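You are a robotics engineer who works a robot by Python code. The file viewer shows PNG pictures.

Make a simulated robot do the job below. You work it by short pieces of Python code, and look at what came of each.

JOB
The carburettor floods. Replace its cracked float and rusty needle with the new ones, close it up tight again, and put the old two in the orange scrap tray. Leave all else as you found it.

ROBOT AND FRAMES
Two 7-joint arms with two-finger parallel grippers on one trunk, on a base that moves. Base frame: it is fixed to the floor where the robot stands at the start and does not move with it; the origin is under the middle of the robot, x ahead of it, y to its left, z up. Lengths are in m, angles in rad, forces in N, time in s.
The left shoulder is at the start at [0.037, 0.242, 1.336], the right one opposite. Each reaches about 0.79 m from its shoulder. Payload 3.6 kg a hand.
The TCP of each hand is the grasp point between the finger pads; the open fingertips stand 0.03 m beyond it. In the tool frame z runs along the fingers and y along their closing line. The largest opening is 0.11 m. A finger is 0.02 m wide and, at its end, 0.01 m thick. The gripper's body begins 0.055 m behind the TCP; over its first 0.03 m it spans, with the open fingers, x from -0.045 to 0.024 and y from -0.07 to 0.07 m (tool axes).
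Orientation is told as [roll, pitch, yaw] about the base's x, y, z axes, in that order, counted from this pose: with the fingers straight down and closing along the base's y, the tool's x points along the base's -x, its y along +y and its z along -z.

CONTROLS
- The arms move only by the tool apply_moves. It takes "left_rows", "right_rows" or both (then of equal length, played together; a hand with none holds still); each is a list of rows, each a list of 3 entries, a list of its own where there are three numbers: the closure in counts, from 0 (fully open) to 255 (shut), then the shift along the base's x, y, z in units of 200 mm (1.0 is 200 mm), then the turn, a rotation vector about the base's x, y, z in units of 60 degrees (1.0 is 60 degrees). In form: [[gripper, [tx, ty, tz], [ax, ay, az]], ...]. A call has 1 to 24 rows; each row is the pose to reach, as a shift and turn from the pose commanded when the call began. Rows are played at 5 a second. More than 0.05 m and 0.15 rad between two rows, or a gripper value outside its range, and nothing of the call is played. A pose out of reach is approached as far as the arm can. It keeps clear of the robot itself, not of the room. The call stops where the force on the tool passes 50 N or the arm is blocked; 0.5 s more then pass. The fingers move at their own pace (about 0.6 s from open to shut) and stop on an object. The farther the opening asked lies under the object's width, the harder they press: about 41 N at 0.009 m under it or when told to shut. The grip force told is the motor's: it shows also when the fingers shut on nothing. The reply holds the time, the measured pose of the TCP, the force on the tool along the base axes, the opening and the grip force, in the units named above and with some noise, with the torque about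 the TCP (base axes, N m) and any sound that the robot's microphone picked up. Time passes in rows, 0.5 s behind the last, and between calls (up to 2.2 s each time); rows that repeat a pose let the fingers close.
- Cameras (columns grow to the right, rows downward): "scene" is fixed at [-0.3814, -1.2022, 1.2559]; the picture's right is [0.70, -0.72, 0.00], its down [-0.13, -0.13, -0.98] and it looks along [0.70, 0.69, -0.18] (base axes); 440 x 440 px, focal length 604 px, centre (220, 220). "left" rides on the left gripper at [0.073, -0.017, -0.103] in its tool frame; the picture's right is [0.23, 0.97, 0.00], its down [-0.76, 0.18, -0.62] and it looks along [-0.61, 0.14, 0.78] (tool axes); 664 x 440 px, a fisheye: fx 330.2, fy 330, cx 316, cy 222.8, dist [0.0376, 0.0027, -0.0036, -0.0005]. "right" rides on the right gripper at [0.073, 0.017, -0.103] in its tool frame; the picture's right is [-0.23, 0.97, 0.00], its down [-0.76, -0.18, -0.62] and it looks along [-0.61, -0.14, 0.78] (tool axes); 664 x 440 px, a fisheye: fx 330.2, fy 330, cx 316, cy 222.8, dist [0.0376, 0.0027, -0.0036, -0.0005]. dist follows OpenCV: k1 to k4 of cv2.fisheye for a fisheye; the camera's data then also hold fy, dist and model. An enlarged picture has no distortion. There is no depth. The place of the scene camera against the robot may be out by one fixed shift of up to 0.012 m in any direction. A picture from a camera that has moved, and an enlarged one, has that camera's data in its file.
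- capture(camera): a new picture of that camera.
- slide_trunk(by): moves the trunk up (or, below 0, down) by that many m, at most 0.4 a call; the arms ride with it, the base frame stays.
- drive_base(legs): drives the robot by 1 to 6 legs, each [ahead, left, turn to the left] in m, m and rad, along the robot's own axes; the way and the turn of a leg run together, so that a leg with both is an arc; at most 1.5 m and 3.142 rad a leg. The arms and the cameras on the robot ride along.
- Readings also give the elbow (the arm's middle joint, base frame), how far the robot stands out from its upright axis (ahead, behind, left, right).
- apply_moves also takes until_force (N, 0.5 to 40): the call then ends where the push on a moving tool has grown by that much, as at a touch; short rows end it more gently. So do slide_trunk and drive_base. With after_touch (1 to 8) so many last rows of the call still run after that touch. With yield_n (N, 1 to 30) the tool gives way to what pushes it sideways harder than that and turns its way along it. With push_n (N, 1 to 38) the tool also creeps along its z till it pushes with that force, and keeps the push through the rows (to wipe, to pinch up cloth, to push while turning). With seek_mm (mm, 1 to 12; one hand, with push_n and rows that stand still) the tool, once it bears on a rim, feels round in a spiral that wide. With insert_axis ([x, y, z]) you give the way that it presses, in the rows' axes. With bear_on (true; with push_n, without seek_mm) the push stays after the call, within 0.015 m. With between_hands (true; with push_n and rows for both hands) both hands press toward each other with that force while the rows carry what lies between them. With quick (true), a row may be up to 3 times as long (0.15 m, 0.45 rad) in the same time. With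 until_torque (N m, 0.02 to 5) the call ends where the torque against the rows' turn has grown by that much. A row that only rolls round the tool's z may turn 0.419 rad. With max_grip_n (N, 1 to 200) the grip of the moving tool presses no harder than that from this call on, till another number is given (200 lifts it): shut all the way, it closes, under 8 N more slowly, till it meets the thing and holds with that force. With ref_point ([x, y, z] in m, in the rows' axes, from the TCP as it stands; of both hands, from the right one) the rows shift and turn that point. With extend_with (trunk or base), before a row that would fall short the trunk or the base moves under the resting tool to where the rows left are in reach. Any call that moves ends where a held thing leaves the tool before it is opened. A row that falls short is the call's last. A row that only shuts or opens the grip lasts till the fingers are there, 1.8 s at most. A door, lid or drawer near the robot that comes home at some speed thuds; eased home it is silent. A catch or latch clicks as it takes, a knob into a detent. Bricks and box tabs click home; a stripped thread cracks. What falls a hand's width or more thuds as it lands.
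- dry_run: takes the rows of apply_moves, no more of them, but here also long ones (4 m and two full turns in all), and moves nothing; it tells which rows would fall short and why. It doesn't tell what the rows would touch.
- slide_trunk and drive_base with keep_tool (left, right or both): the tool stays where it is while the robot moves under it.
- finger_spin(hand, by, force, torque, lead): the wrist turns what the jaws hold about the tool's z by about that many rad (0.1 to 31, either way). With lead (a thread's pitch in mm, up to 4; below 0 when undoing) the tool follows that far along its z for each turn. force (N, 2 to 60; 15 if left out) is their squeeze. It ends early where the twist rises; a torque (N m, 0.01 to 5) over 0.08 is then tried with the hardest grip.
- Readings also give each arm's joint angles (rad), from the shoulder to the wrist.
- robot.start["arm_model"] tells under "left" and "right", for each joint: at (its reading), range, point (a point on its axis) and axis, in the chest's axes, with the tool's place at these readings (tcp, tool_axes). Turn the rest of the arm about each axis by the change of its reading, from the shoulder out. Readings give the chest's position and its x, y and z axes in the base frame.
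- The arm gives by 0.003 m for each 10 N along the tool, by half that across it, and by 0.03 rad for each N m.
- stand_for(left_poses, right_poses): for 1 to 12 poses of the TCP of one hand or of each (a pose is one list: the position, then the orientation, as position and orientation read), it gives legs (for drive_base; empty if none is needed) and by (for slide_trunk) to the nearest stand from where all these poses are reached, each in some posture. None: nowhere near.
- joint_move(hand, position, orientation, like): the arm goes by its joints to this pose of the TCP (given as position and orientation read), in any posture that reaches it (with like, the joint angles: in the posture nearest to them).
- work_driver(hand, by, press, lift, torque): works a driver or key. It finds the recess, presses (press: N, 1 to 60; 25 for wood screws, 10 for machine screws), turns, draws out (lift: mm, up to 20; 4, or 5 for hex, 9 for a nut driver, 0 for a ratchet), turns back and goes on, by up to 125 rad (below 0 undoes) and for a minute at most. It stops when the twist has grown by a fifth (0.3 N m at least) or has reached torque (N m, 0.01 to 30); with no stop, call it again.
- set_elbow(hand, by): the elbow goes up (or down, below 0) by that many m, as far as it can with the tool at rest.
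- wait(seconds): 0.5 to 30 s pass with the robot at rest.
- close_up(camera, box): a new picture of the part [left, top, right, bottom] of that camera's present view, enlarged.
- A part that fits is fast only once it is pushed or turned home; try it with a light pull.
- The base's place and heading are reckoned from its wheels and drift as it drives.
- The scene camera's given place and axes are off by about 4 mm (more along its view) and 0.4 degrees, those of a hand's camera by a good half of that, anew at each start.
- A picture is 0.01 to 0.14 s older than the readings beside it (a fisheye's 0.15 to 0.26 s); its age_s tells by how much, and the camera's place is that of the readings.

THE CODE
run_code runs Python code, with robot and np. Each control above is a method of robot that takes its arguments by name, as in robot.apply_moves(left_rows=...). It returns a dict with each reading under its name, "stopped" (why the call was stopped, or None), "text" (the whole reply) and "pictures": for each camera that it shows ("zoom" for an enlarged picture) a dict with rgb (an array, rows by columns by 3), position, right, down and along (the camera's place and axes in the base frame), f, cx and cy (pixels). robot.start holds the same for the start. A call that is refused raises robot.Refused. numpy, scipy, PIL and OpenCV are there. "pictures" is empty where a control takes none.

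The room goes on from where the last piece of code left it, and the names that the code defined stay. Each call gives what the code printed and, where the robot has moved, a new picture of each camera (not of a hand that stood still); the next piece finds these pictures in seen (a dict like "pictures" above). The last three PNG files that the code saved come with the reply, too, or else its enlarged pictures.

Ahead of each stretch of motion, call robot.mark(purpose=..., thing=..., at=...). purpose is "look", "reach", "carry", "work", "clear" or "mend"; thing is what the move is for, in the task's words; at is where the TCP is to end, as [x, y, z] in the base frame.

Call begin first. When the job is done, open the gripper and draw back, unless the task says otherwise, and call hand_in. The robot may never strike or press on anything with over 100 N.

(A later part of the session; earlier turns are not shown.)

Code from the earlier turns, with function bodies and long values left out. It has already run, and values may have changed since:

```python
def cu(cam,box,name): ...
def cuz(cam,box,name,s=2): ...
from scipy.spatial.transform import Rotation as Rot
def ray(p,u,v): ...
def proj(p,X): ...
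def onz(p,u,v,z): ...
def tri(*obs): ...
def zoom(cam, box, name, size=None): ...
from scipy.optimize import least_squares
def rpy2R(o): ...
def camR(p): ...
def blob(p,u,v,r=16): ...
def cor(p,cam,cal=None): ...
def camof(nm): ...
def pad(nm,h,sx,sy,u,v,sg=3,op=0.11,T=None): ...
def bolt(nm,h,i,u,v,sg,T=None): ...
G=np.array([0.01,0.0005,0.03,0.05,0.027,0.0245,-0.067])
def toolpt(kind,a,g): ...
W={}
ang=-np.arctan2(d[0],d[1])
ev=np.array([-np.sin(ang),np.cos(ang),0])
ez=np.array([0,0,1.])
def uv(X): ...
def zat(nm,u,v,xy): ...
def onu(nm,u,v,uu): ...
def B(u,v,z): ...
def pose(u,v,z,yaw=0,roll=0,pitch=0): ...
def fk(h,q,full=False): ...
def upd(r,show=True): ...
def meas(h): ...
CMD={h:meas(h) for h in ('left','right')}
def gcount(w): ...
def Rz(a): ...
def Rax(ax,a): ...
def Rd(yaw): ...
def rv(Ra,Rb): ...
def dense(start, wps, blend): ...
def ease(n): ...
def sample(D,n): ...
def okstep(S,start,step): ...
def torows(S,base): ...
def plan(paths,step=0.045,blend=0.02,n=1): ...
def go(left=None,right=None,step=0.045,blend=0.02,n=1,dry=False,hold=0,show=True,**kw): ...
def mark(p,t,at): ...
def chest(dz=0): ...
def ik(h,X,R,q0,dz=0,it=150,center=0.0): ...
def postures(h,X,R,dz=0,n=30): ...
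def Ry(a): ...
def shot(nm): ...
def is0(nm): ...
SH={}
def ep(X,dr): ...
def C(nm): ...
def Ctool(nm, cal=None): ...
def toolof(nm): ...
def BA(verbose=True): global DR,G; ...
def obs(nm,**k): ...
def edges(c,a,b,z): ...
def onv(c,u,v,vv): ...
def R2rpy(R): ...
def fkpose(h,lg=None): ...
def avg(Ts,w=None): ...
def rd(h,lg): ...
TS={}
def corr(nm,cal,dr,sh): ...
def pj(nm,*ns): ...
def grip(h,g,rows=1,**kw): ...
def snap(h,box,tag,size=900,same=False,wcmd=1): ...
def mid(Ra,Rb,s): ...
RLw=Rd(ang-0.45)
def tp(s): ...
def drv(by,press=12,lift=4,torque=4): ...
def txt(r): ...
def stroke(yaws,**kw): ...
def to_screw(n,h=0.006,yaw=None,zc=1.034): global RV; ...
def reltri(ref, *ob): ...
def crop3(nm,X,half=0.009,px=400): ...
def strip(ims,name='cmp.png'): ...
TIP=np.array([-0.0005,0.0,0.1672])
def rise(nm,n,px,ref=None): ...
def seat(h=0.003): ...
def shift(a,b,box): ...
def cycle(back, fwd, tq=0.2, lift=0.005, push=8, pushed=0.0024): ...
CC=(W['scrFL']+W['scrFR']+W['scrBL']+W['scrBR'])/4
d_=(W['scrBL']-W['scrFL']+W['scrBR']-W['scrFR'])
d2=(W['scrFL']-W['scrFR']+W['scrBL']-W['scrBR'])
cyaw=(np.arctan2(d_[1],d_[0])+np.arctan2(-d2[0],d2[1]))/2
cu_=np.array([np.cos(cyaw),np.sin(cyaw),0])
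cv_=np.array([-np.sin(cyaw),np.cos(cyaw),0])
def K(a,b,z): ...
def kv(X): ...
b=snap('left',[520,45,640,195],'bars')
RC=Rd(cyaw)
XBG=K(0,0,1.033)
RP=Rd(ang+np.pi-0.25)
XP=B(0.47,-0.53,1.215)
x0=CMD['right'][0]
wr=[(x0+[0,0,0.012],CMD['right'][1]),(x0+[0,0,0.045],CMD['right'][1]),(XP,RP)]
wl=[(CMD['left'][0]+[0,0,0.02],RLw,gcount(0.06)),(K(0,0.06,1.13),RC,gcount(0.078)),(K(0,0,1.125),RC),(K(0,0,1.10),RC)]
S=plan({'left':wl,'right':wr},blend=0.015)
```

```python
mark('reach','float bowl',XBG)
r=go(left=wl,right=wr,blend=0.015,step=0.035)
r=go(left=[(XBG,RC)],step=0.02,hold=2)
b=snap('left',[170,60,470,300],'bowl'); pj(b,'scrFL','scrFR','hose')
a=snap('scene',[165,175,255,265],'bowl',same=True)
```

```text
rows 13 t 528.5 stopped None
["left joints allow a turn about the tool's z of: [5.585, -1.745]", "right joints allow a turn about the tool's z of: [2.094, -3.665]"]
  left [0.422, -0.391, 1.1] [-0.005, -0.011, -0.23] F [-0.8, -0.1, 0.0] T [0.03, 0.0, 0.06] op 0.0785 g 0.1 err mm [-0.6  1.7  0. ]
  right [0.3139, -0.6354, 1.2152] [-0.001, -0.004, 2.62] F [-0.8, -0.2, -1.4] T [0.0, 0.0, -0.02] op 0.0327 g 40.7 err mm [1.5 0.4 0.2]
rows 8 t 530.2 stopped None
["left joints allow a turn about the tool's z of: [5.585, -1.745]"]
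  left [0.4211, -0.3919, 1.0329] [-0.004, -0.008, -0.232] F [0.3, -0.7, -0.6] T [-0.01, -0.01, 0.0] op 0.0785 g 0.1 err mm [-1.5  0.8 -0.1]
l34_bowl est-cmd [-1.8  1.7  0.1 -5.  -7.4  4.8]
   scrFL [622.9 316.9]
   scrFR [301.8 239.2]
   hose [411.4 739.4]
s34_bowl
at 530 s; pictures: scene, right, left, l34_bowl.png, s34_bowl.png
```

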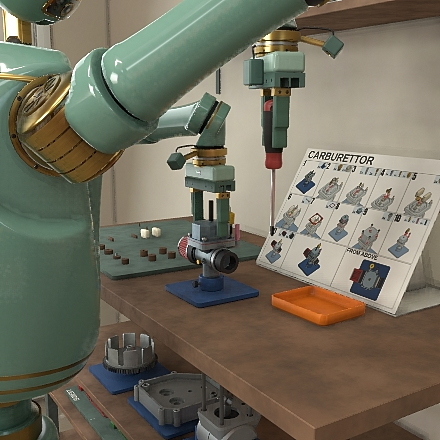

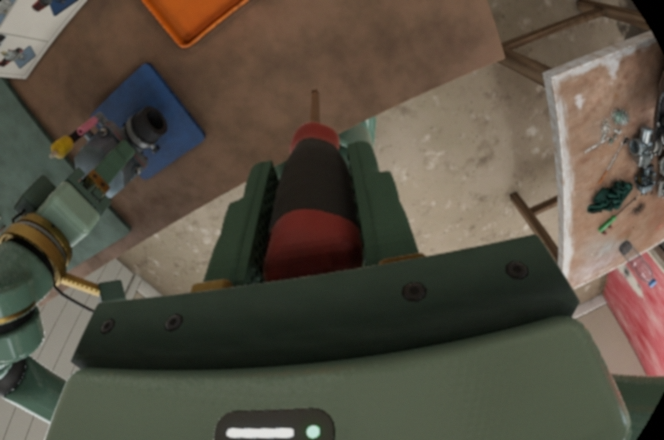

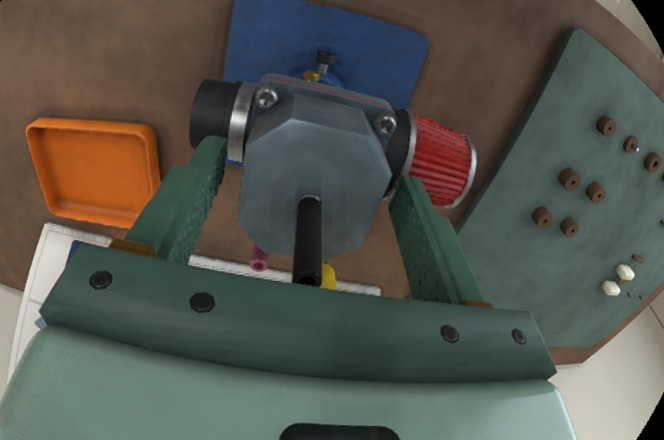

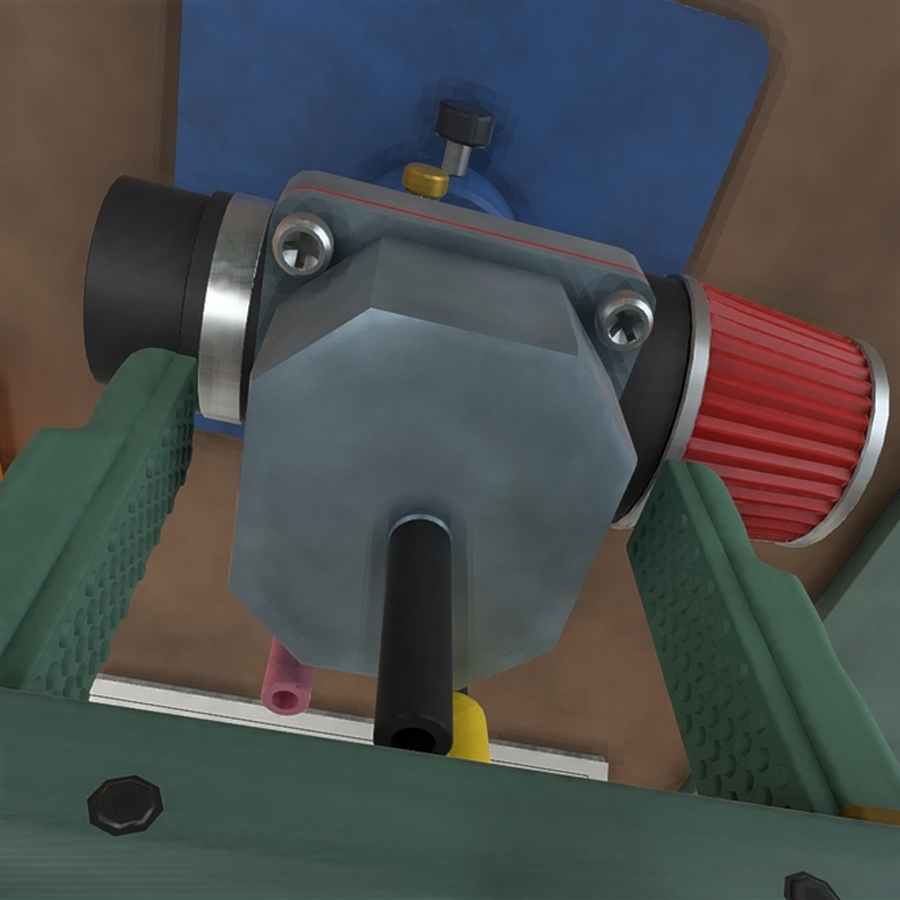

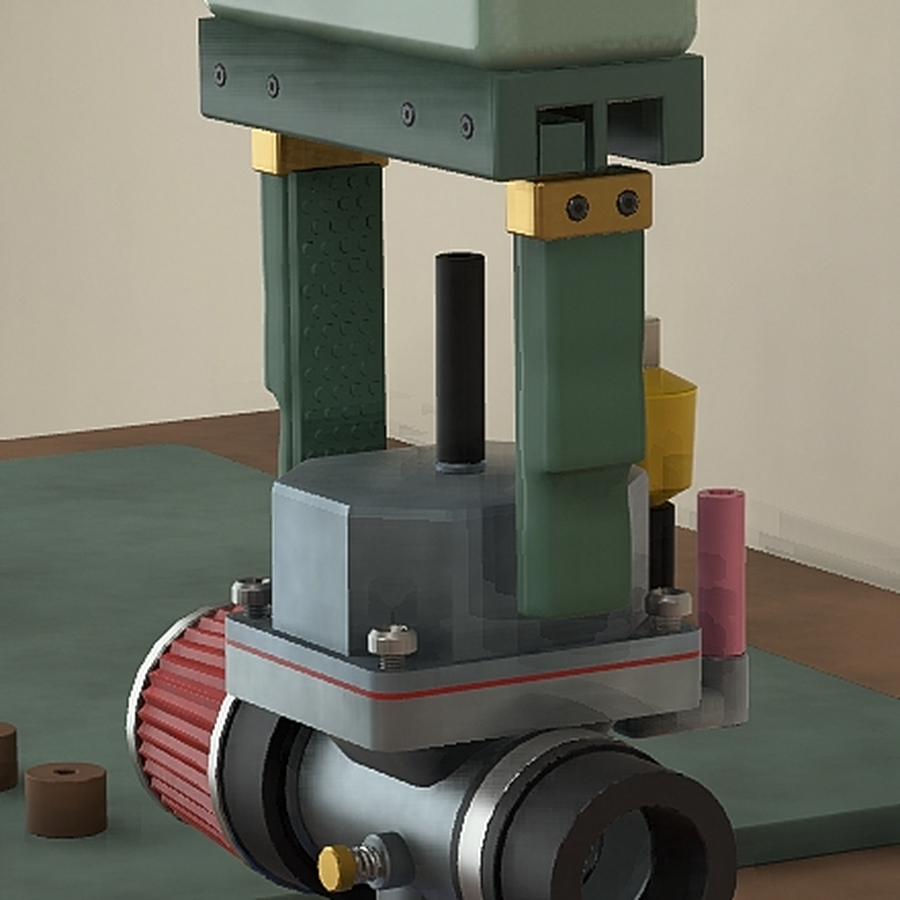

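```python
def camat(nm,T):
    ct=Ctool(nm); q=dict(ct); q['position']=T[0]+T[1]@ct['position']
    for k in ('right','down','along'): q[k]=T[1]@ct[k]
    return q
def locate(nm,pts,sp=0.0012,sr=0.002,spx=2,more=None,keep=True):
    T0=TS[shot(nm)]
    def T(x): return T0[0]+x[:3],Rot.from_rotvec(x[3:]).as_matrix()@T0[1]
    def res(x):
        c=camat(nm,T(x)); r=[(proj(c,X)-np.array(q))/spx for X,q in pts]
        if more: r+=[(proj(C(n2),T(x)[0]+T(x)[1]@Xt)-np.array(q))/spx for n2,Xt,q in more]
        return np.concatenate(r+[x[:3]/sp,x[3:]/sr])
    s=least_squares(res,np.zeros(6),x_scale=0.001); print('locate d',np.round(s.x*1000,1),'res',np.round(s.fun[:-6]*spx,1))
    if keep: SH[shot(nm)]=s.x
    return T(s.x)
zt=1.0215
Tn=locate(b,[(K(-0.0335,-0.0142,zt),(373,308)),(K(-0.0335,0.0142,zt),(577,354)),(K(-0.0195,0.0284,zt),(637,459)),(K(0.0197,0.0284,zt),(553,650)),(K(0.0197,-0.0284,zt),(230,590)),(K(-0.0195,-0.0284,zt),(249,380)),(W['pink'],(286,697)),(W['scrFR']+[0,0,0.0032],(301,250))],
  more=[(a,toolpt('bolt',i,G),q) for i,q in enumerate([(466,126),(407,114),(272,86),(220,75)])])
print(kv(Tn[0]),rv(RC,Tn[1]))
```

```text
locate d [-0.4 -0.3 -0.  -0.  -1.1 -1.3] res [-1.4 -2.   0.3  0.1 -0.1  3.5  0.4  0.2 -1.3  1.2  3.2 -1.1 -1.6  1.7
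 -0.3 -1.3 -0.2 -0.4  0.4 -0.6  0.6 -0.7 -0.1 -0.7]
[-0.0022  0.0006  1.033 ] [-0.0051 -0.0085  0.0035]
at 530 s; pictures: none, as the robot has not moved
```

```python
r=grip('left',255,rows=1,max_grip_n=30)
TBG=Tn; CMDBG=CMD['left']
b0=snap('left',[170,60,470,300],'bowl')
mark('carry','float bowl',XBG+[0,0,0.008])
r=go(left=[(XBG+[0,0,0.008],RC)],step=0.0015,until_force=8,hold=2)
a=snap('scene',[180,200,245,265],'bowl')
b=snap('left',[170,60,470,300],'bowl',same=True)
```

```text
t 532.1 stopped None
  left [0.4215, -0.3922, 1.0327] [-0.002, -0.006, -0.235] F [1.0, -1.6, -0.8] T [-0.05, 0.01, -0.04] op 0.0576 g 24.4
l35_bowl est-cmd [-1.4  1.3  0.1 -3.6 -6.   0.6]
rows 11 t 534.0 stopped stopped in row 7 (left hand): the force on the tool changed by as much as was asked; the commanded pose now lies on the row's line, as far along as the tool got
["left joints allow a turn about the tool's z of: [5.585, -1.745]", "stopped in row 7 (left hand): the force on the tool changed by as much as was asked; the commanded pose now lies on the row's line, as far along as the tool got"]
  left [0.4211, -0.3912, 1.0355] [-0.004, -0.006, -0.235] F [0.9, -0.7, -2.6] T [-0.03, 0.04, -0.05] op 0.0576 g 24.4 err mm [0. 0. 0.]
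s36_bowl
l36_bowl est-cmd [-0.4  0.9  0.7  0.8 -0.4  0. ]
at 534 s; pictures: scene, left, l35_bowl.png, s36_bowl.png, l36_bowl.png
```

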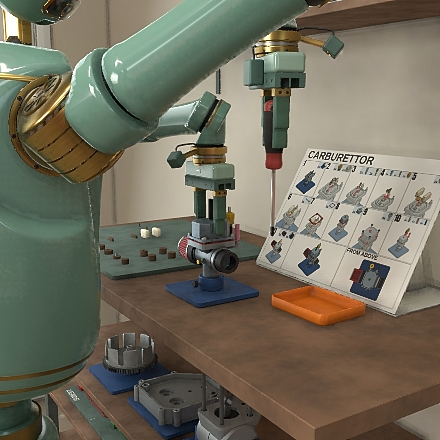

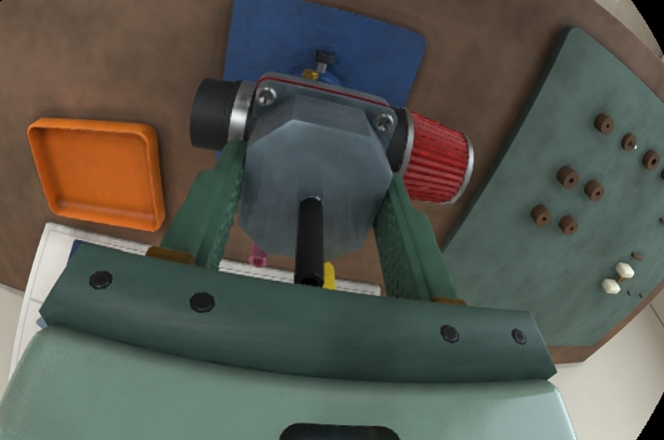

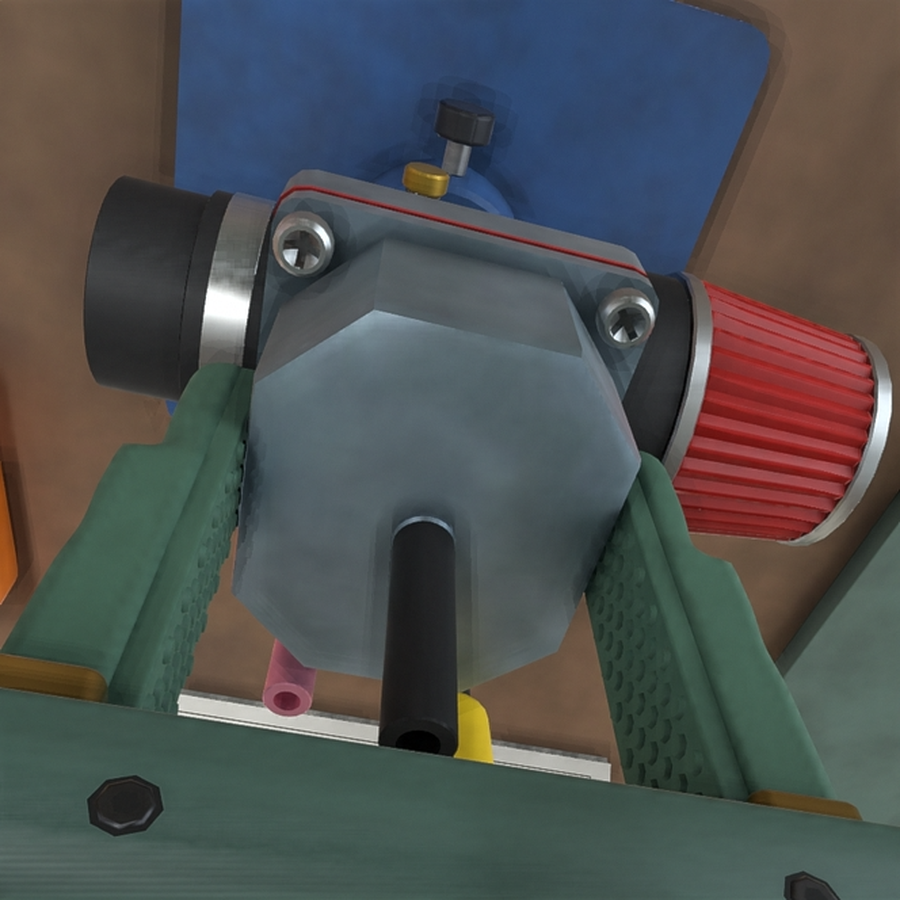

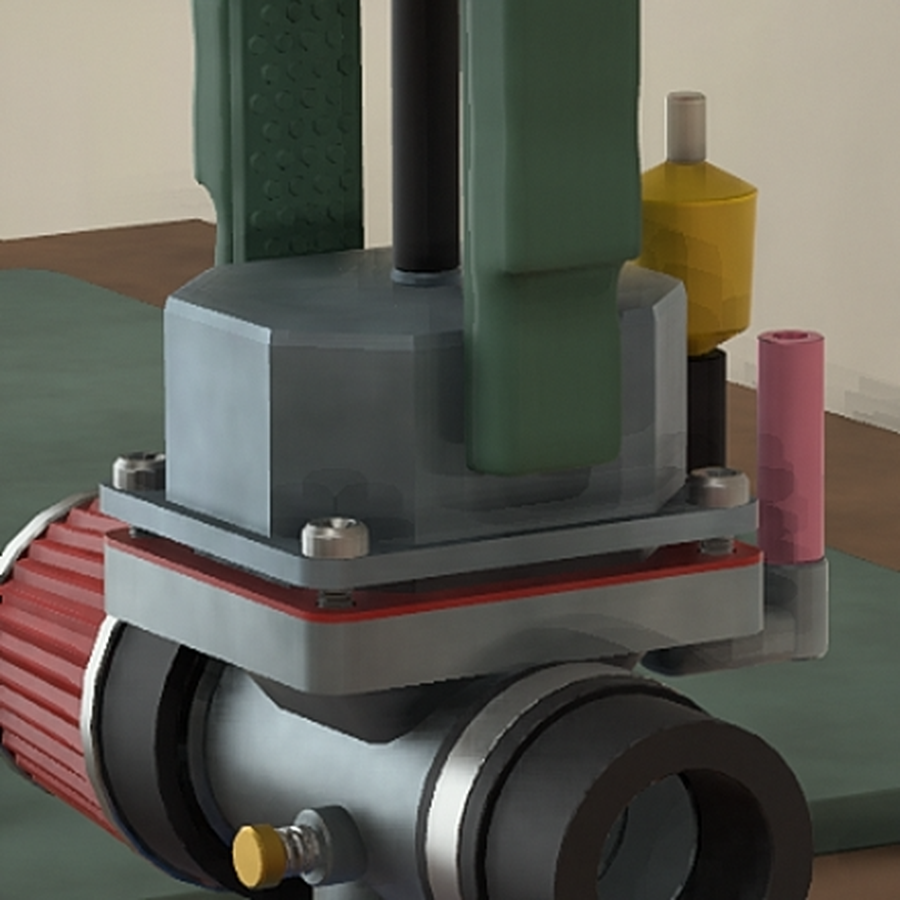

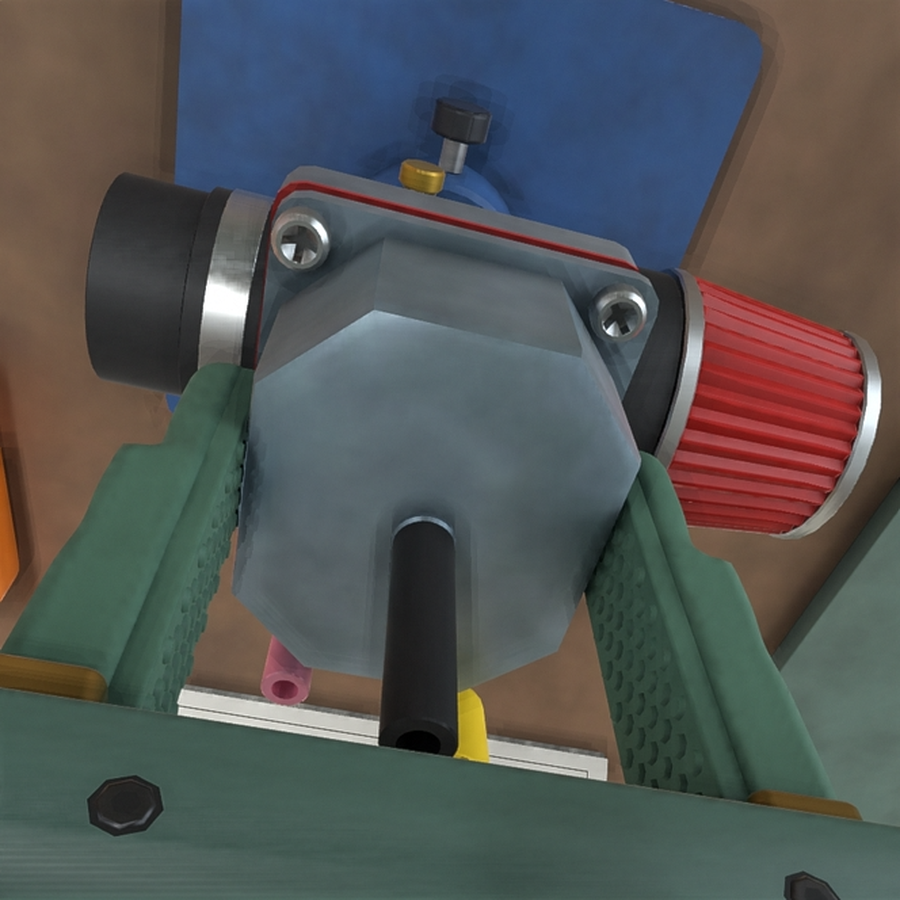

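```python
r0=upd(robot.wait(seconds=0.6),'left')
rows=[[255,[0,0,z/0.2],[0,0,0]] for z in (0.0006,0.0012,0.0018,0.0018,0.0018,0.0018)]
r=robot.apply_moves(left_rows=rows,until_force=9); upd(r,'left'); print(txt(r))
a1=snap('scene',[180,200,245,265],'bowl')
strip([crop3(k,W[n]+[0,0,0.0],0.011,300) for n in ('scrFL','scrFR','scrBR') for k in (a,a1)])
```

```text
t 534.7 stopped None
  left [0.4211, -0.3912, 1.0354] [-0.002, -0.007, -0.235] F [-0.2, -1.4, -2.5] T [-0.07, -0.04, -0.03] op 0.0576 g 24.4
t 536.1 stopped None
  left [0.4214, -0.3914, 1.0356] [-0.002, -0.002, -0.234] F [-1.4, 0.7, -4.1] T [-0.06, 0.12, 0.03] op 0.0576 g 24.2
["left joints allow a turn about the tool's z of: [5.585, -1.745]"]
s37_bowl
at 536 s; pictures: scene, s37_bowl.png, cmp.png
```

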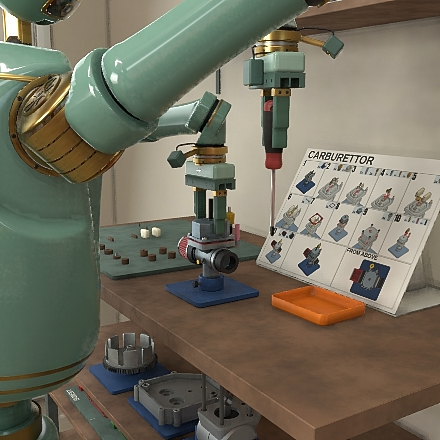

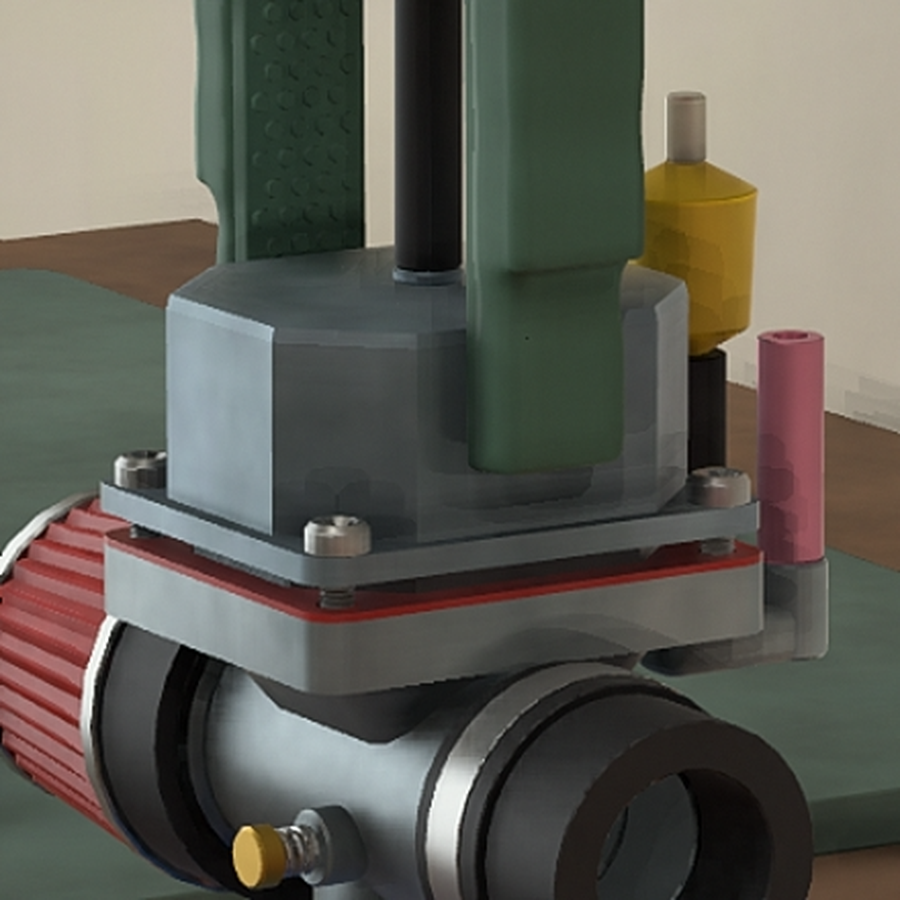

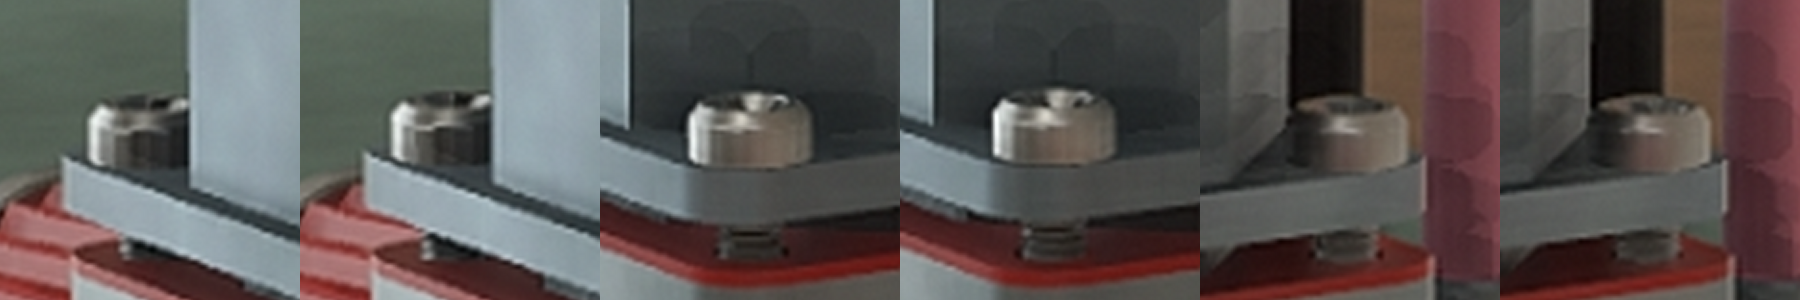

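```python
rows=[[255,[0,0,z/0.2],[0,0,0]] for z in (0.0005,0.001,0.0015,0.002,0.0022,0.0022,0.0022,0.0022)]
r=robot.apply_moves(left_rows=rows,until_force=8); upd(r,'left'); print(txt(r))
a2=snap('scene',[180,200,245,265],'bowl')
strip([crop3(k,W[n]+[0,0,0.0],0.011,300) for n in ('scrFL','scrFR','scrBR') for k in (a1,a2)])
```

```text
t 537.9 stopped None
  left [0.4218, -0.3914, 1.0374] [-0.008, 0.001, -0.233] F [-0.2, -0.1, -8.7] T [-0.08, 0.27, 0.0] op 0.0576 g 24.1
["left joints allow a turn about the tool's z of: [5.585, -1.745]"]
s38_bowl
at 538 s; pictures: scene, s38_bowl.png, cmp.png
```

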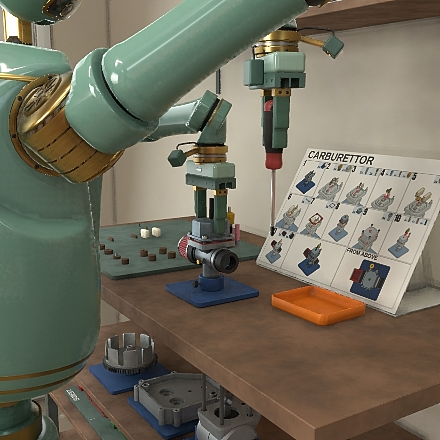

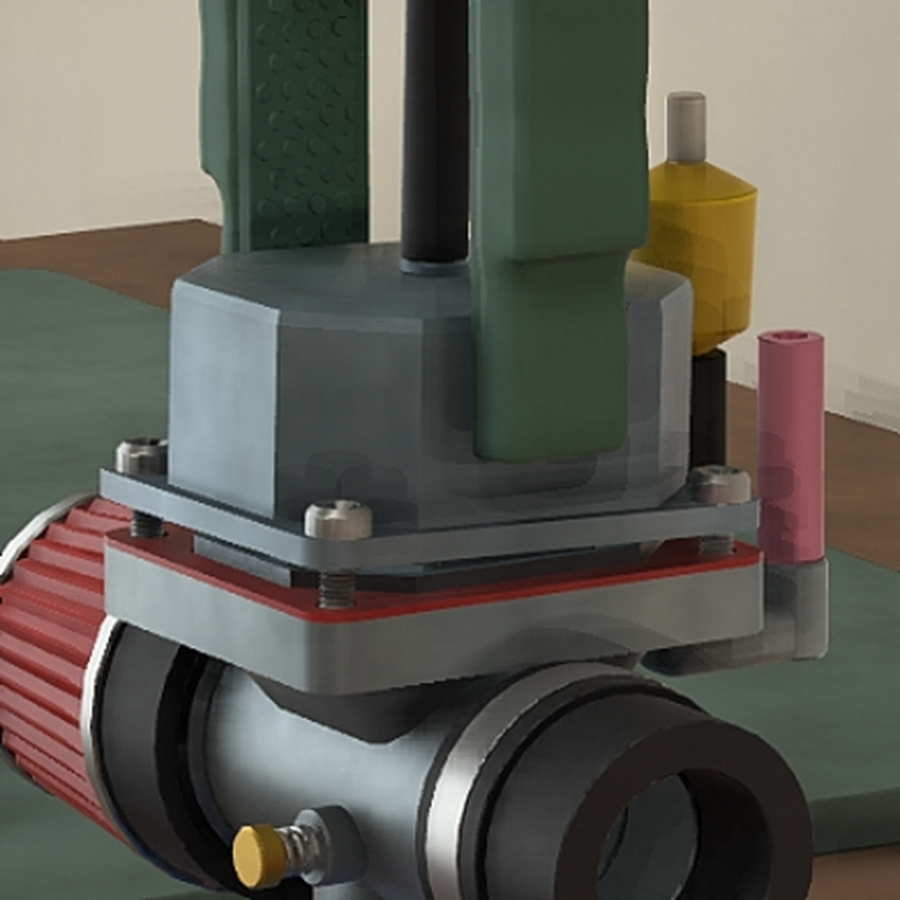

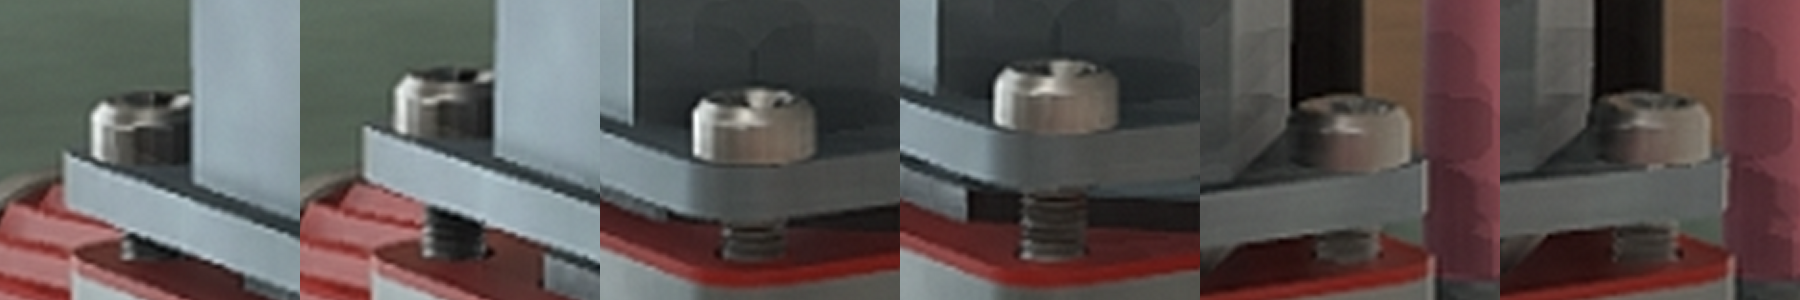

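```python
mark('mend','float bowl',XBG)
rows=[[255,[0,0,-z/0.2],[0,0,0]] for z in (0.0015,0.003,0.0045,0.0057,0.0067,0.0067)]
r=robot.apply_moves(left_rows=rows,until_force=15); upd(r,'left'); print(txt(r))
r=grip('left',gcount(0.078),rows=2)
CMD['left']=(CMDBG[0]+[0,0,-0.0002],CMDBG[1])
a2=snap('scene',[180,200,245,265],'bowl')
b=snap('left',[170,60,470,300],'bowl',same=True)
```

```text
t 539.3 stopped None
  left [0.421, -0.3924, 1.0338] [-0.001, -0.009, -0.235] F [-0.2, -1.8, 1.6] T [-0.03, -0.1, -0.07] op 0.0576 g 24.1
["left joints allow a turn about the tool's z of: [5.585, -1.745]"]
t 540.1 stopped None
  left [0.4198, -0.3911, 1.0344] [-0.001, -0.007, -0.235] F [0.3, 0.2, 0.4] T [0.02, 0.04, 0.05] op 0.0784 g 0.1
s39_bowl
l39_bowl est-cmd [-2.6  2.7  0.7 -2.7 -6.9  0.6]
at 540 s; pictures: scene, left, s39_bowl.png, l39_bowl.png
```

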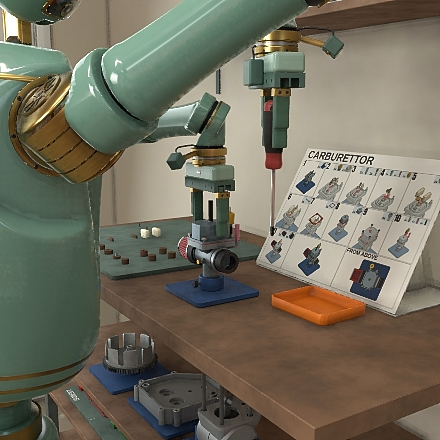

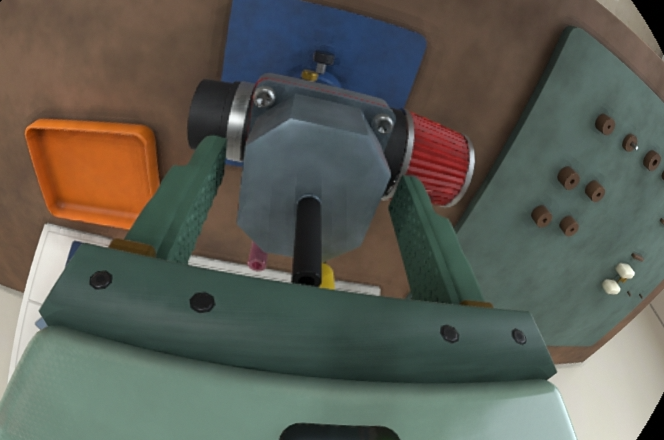

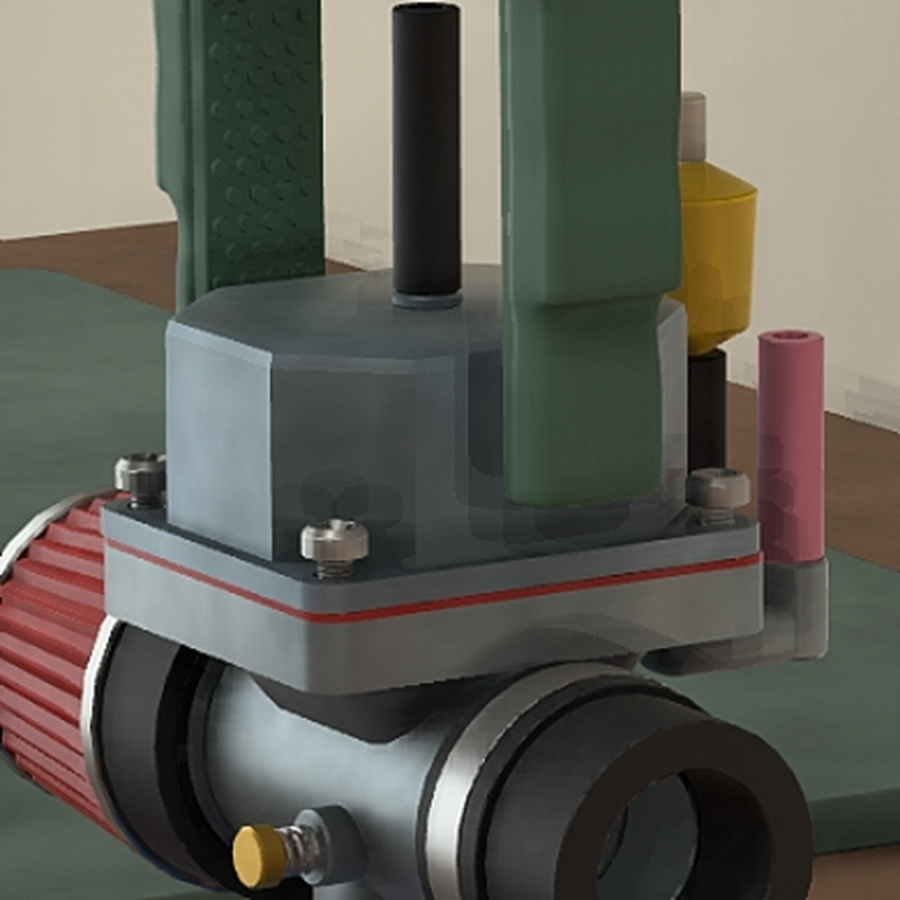

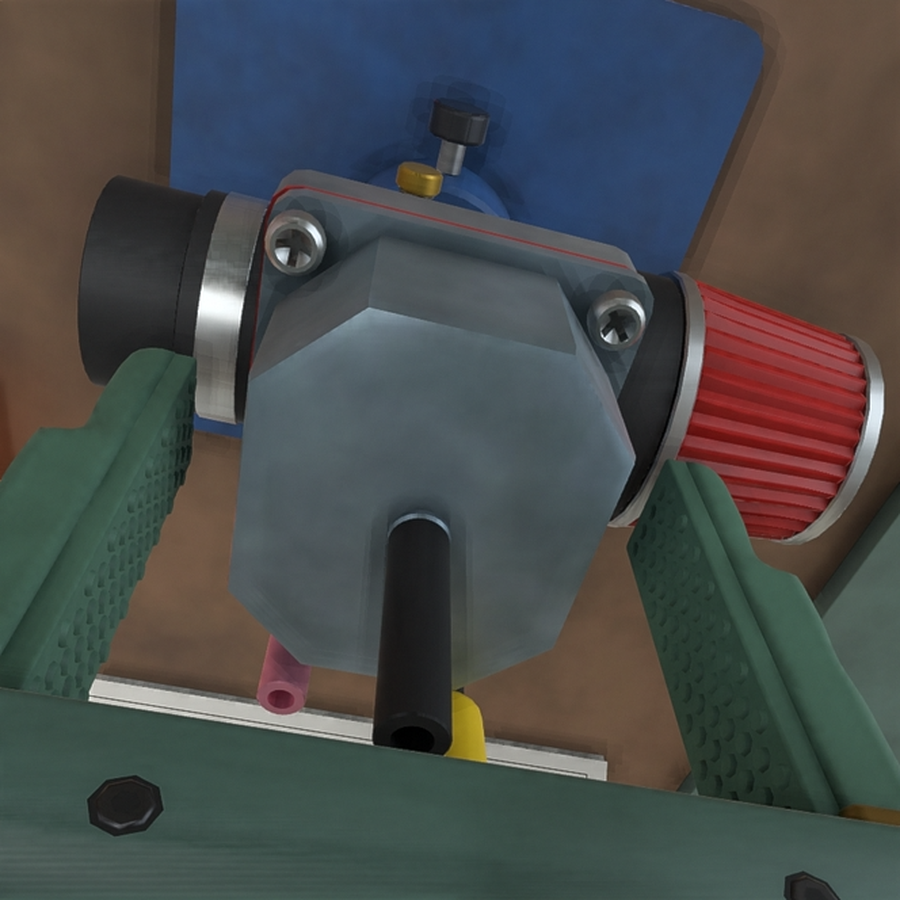

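```python
CMD['left']=(CMD['left'][0]+[-0.0018,0.0018,0.0004],Rot.from_rotvec([-0.0035,-0.005,0.001]).as_matrix()@CMD['left'][1])
XLw=B(0.505,-0.03,1.11); RLw=Rd(ang-0.3)
x0=CMD['left'][0]
wl=[(x0+[0,0,0.085],RC),(x0+[0,0,0.09]+0.05*ev,RC),(XLw,RLw,gcount(0.05))]
RV=Rd(ang-np.pi/2-0.6); tg=W['scrBL']+[0,0,0.0032+0.005]
mark('mend','back left bowl screw',tg-RV@TIP)
r=go(left=wl,step=0.04,blend=0.015,show=False)
wr=[(np.r_[tg[:2],1.08]-0.03*ev-RV@TIP,RV),(np.r_[tg[:2],1.06]-RV@TIP,RV),(tg-RV@TIP,RV)]
wr=[(CMD['right'][0]+[0,0,0.03]+0.05*ev,CMD['right'][1])]+wr
S=plan({'right':wr},blend=0.012,step=0.035)
print([np.round(kv(b_[0]+b_[1]@TIP),3) for b_ in S['right']])
```

```text
[array([-0.051, -0.253,  1.053]), array([-0.05 , -0.234,  1.064]), array([-0.048, -0.209,  1.077]), array([-0.039, -0.184,  1.078]), array([-0.029, -0.16 ,  1.078]), array([-0.02 , -0.135,  1.079]), array([-0.011, -0.111,  1.079]), array([-0.001, -0.086,  1.079]), array([ 0.008, -0.062,  1.079]), array([ 0.017, -0.038,  1.08 ]), array([ 0.026, -0.013,  1.08 ]), array([0.031, 0.018, 1.065]), array([0.031, 0.026, 1.037]), array([0.031, 0.026, 1.015]), array([0.031, 0.026, 1.005])]
at 544 s; pictures: scene, left
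```

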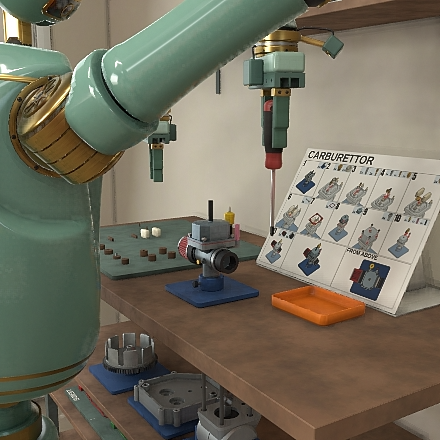

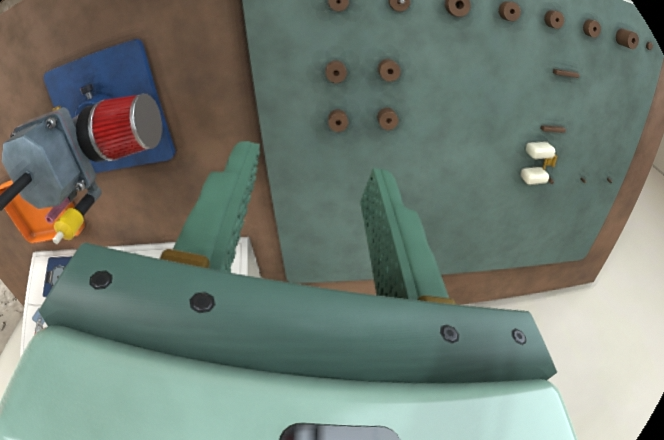

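```python
r=go(right=wr,blend=0.012,step=0.035,hold=2)
a=snap('scene',[185,195,245,255],'u'); print(proj(C(a),W['scrBL']+[0,0,0.06]))
b=snap('right',[285,55,345,115],'tip',same=True); print(proj(C(b),W['scrBL']+[0,0,0.0032]),proj(C(b),W['scrBL']+[0,0,0.0238]))
c_=snap('left',[40,155,120,235],'tip',same=True); print(proj(C(c_),W['scrBL']+[0,0,0.0032]),proj(C(c_),W['scrBL']+[0,0,0.0238]))
```

```text
rows 17 t 547.4 stopped None
["right joints allow a turn about the tool's z of: [3.316, -2.618]"]
  right [0.4598, -0.3744, 1.1708] [0.003, -0.005, -2.443] F [0.7, 0.1, -1.5] T [0.03, -0.01, -0.03] op 0.0327 g 40.0 err mm [ 0.5 -0.1 -0.9]
s40_u
[486.5947  99.4482]
r40_tip est-cmd [ 0.6 -0.3 -1.3 -5.4  0.6 -3.8]
[440.175  501.5669] [439.6127 584.3522]
l40_tip est-cmd [ 0.5  0.6 -0.9  0.4  3.2 -1. ]
[484.3177 409.2692] [352.0169 511.3064]
at 547 s; pictures: scene, right, s40_u.png, r40_tip.png, l40_tip.png
```

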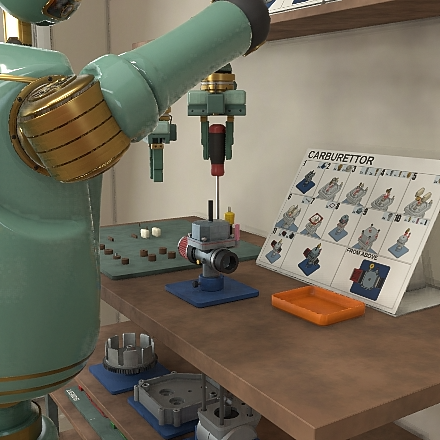

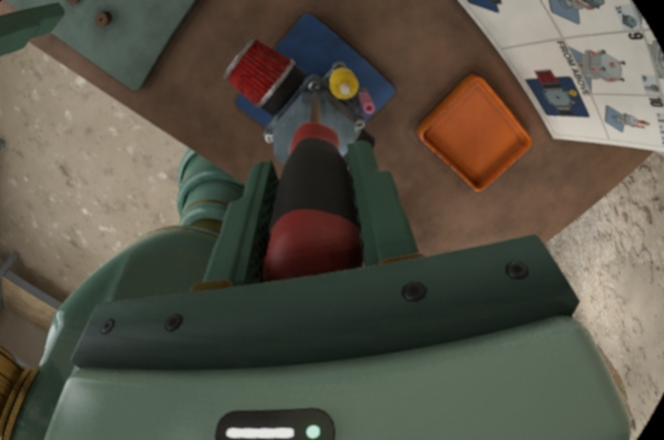

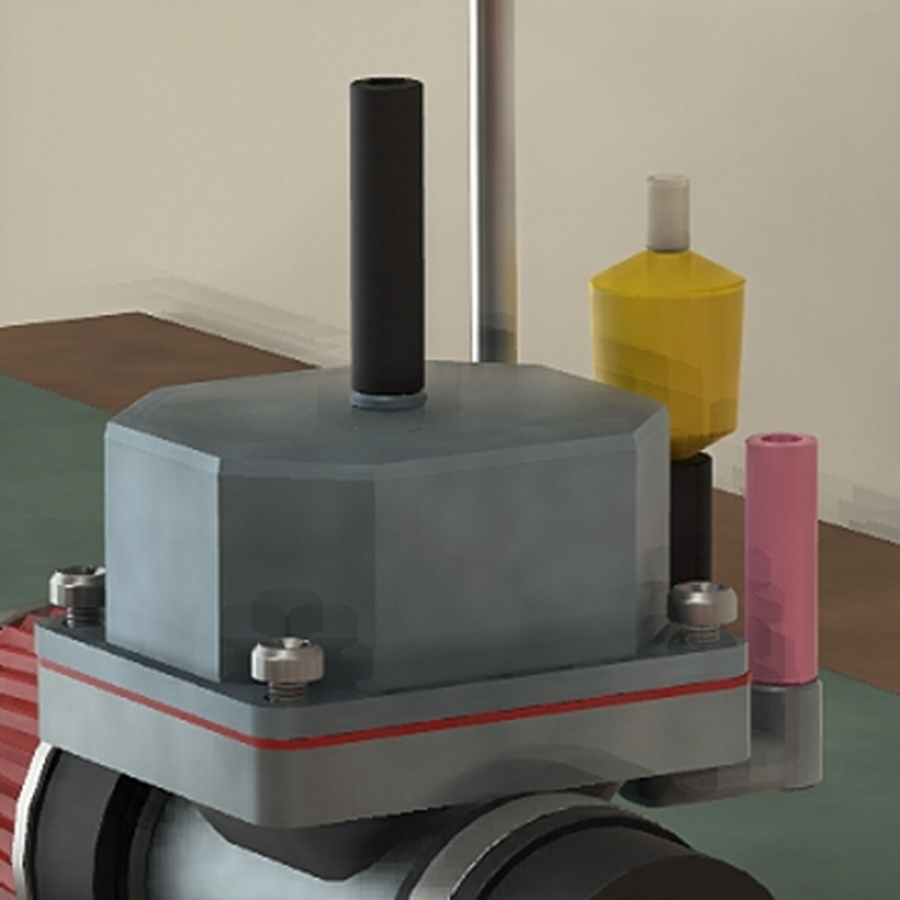

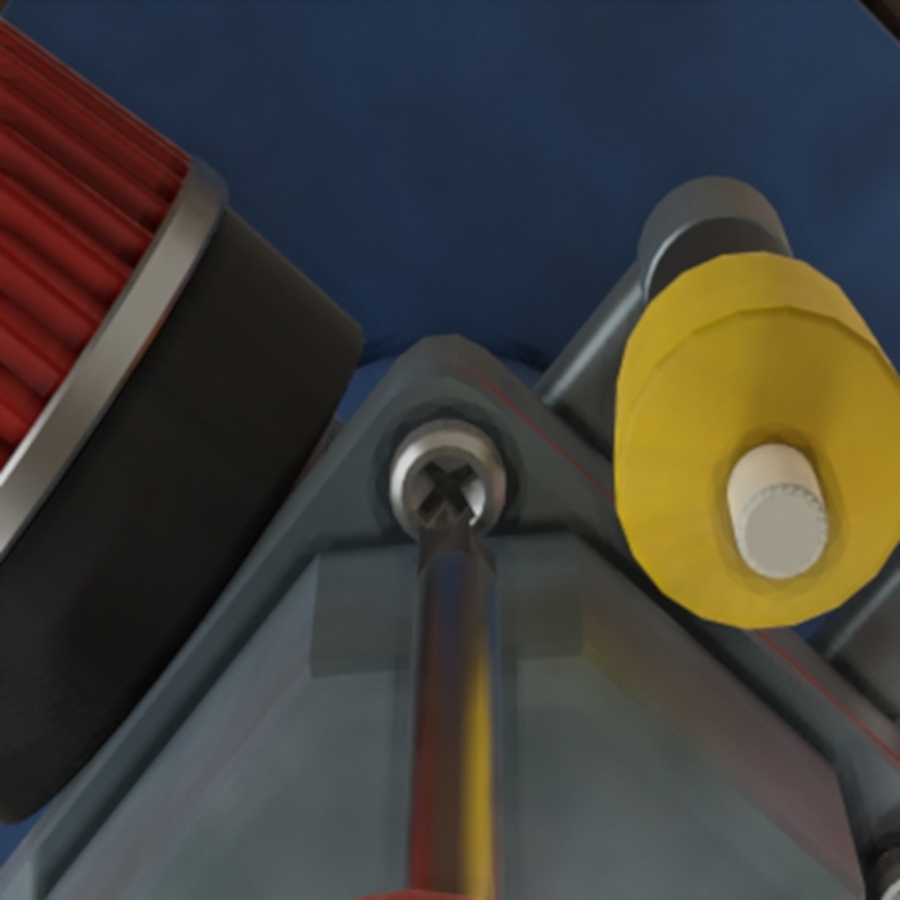

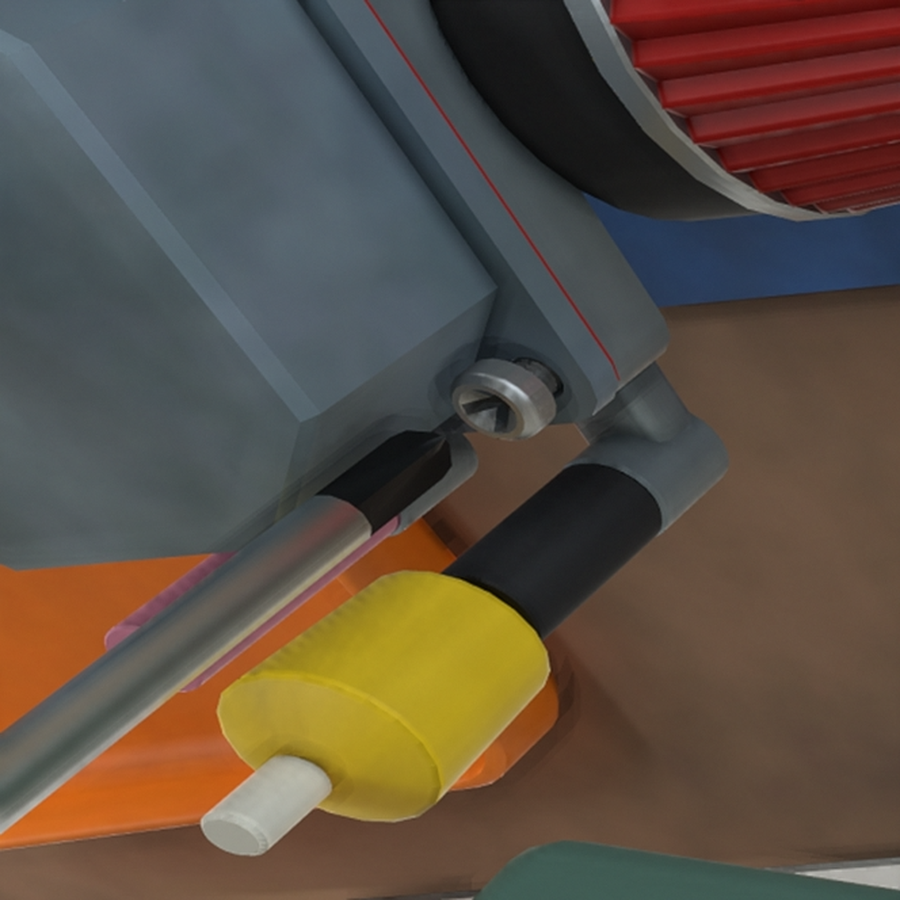

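```python
ref=W['scrBL']+[0,0,0.0031]
Xb,e=reltri(ref,(b,(448,490),(455,590)),(c_,(489,411),(343,516))); print(kv(Xb)-kv(ref),e,proj(C(a),Xb+[0,0,0.04]))
X=CMD['right'][0]+(ref+[0,0,0.0156-0.0003]-Xb)
r=go(right=[(X,RV)],step=0.003,hold=2)
r=seat(0.001)
r=stroke([-0.08,-0.2,-0.35,-0.55,-0.75,-0.95,-1.15,-1.35,-1.55,-1.8,-2.05,-2.3,-2.55,-2.8,-3.0,-3.1],push_n=8,until_torque=0.2)
c1=snap('left',[40,155,120,235],'tip')
print((shift(c_,c1,(480,358,556,400))-shift(c_,c1,(520,200,660,340)))/8.1)
```

```text
[-0.0003 -0.001   0.0213] [0.0001, 0.0001] [488.5177  67.4413]
rows 6 t 548.7 stopped None
["right joints allow a turn about the tool's z of: [3.316, -2.618]"]
  right [0.4607, -0.3728, 1.1651] [0.003, -0.005, -2.443] F [-0.1, -0.5, -0.1] T [0.0, -0.02, 0.0] op 0.0327 g 40.2 err mm [ 0.9  0.6 -0.6]
t 549.9 stopped None
  right [0.4591, -0.3724, 1.164] [0.003, -0.005, -2.443] F [-0.1, -0.5, 7.8] T [-0.05, 0.1, 0.02] op 0.0327 g 40.0
t 553.6 stopped None
  right [0.4587, -0.3742, 1.1638] [-0.003, 0.0, 0.737] F [-1.2, -1.0, 6.0] T [-0.21, 0.18, -0.04] op 0.0327 g 40.7
["right joints allow a turn about the tool's z of: [0.175, -5.76]"]
l41_tip est-cmd [ 0.5  0.4 -0.1  0.5  2.9 -1.1]
[ 0.1859 -0.3395]
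at 554 s; pictures: scene, right, l41_tip.png
```

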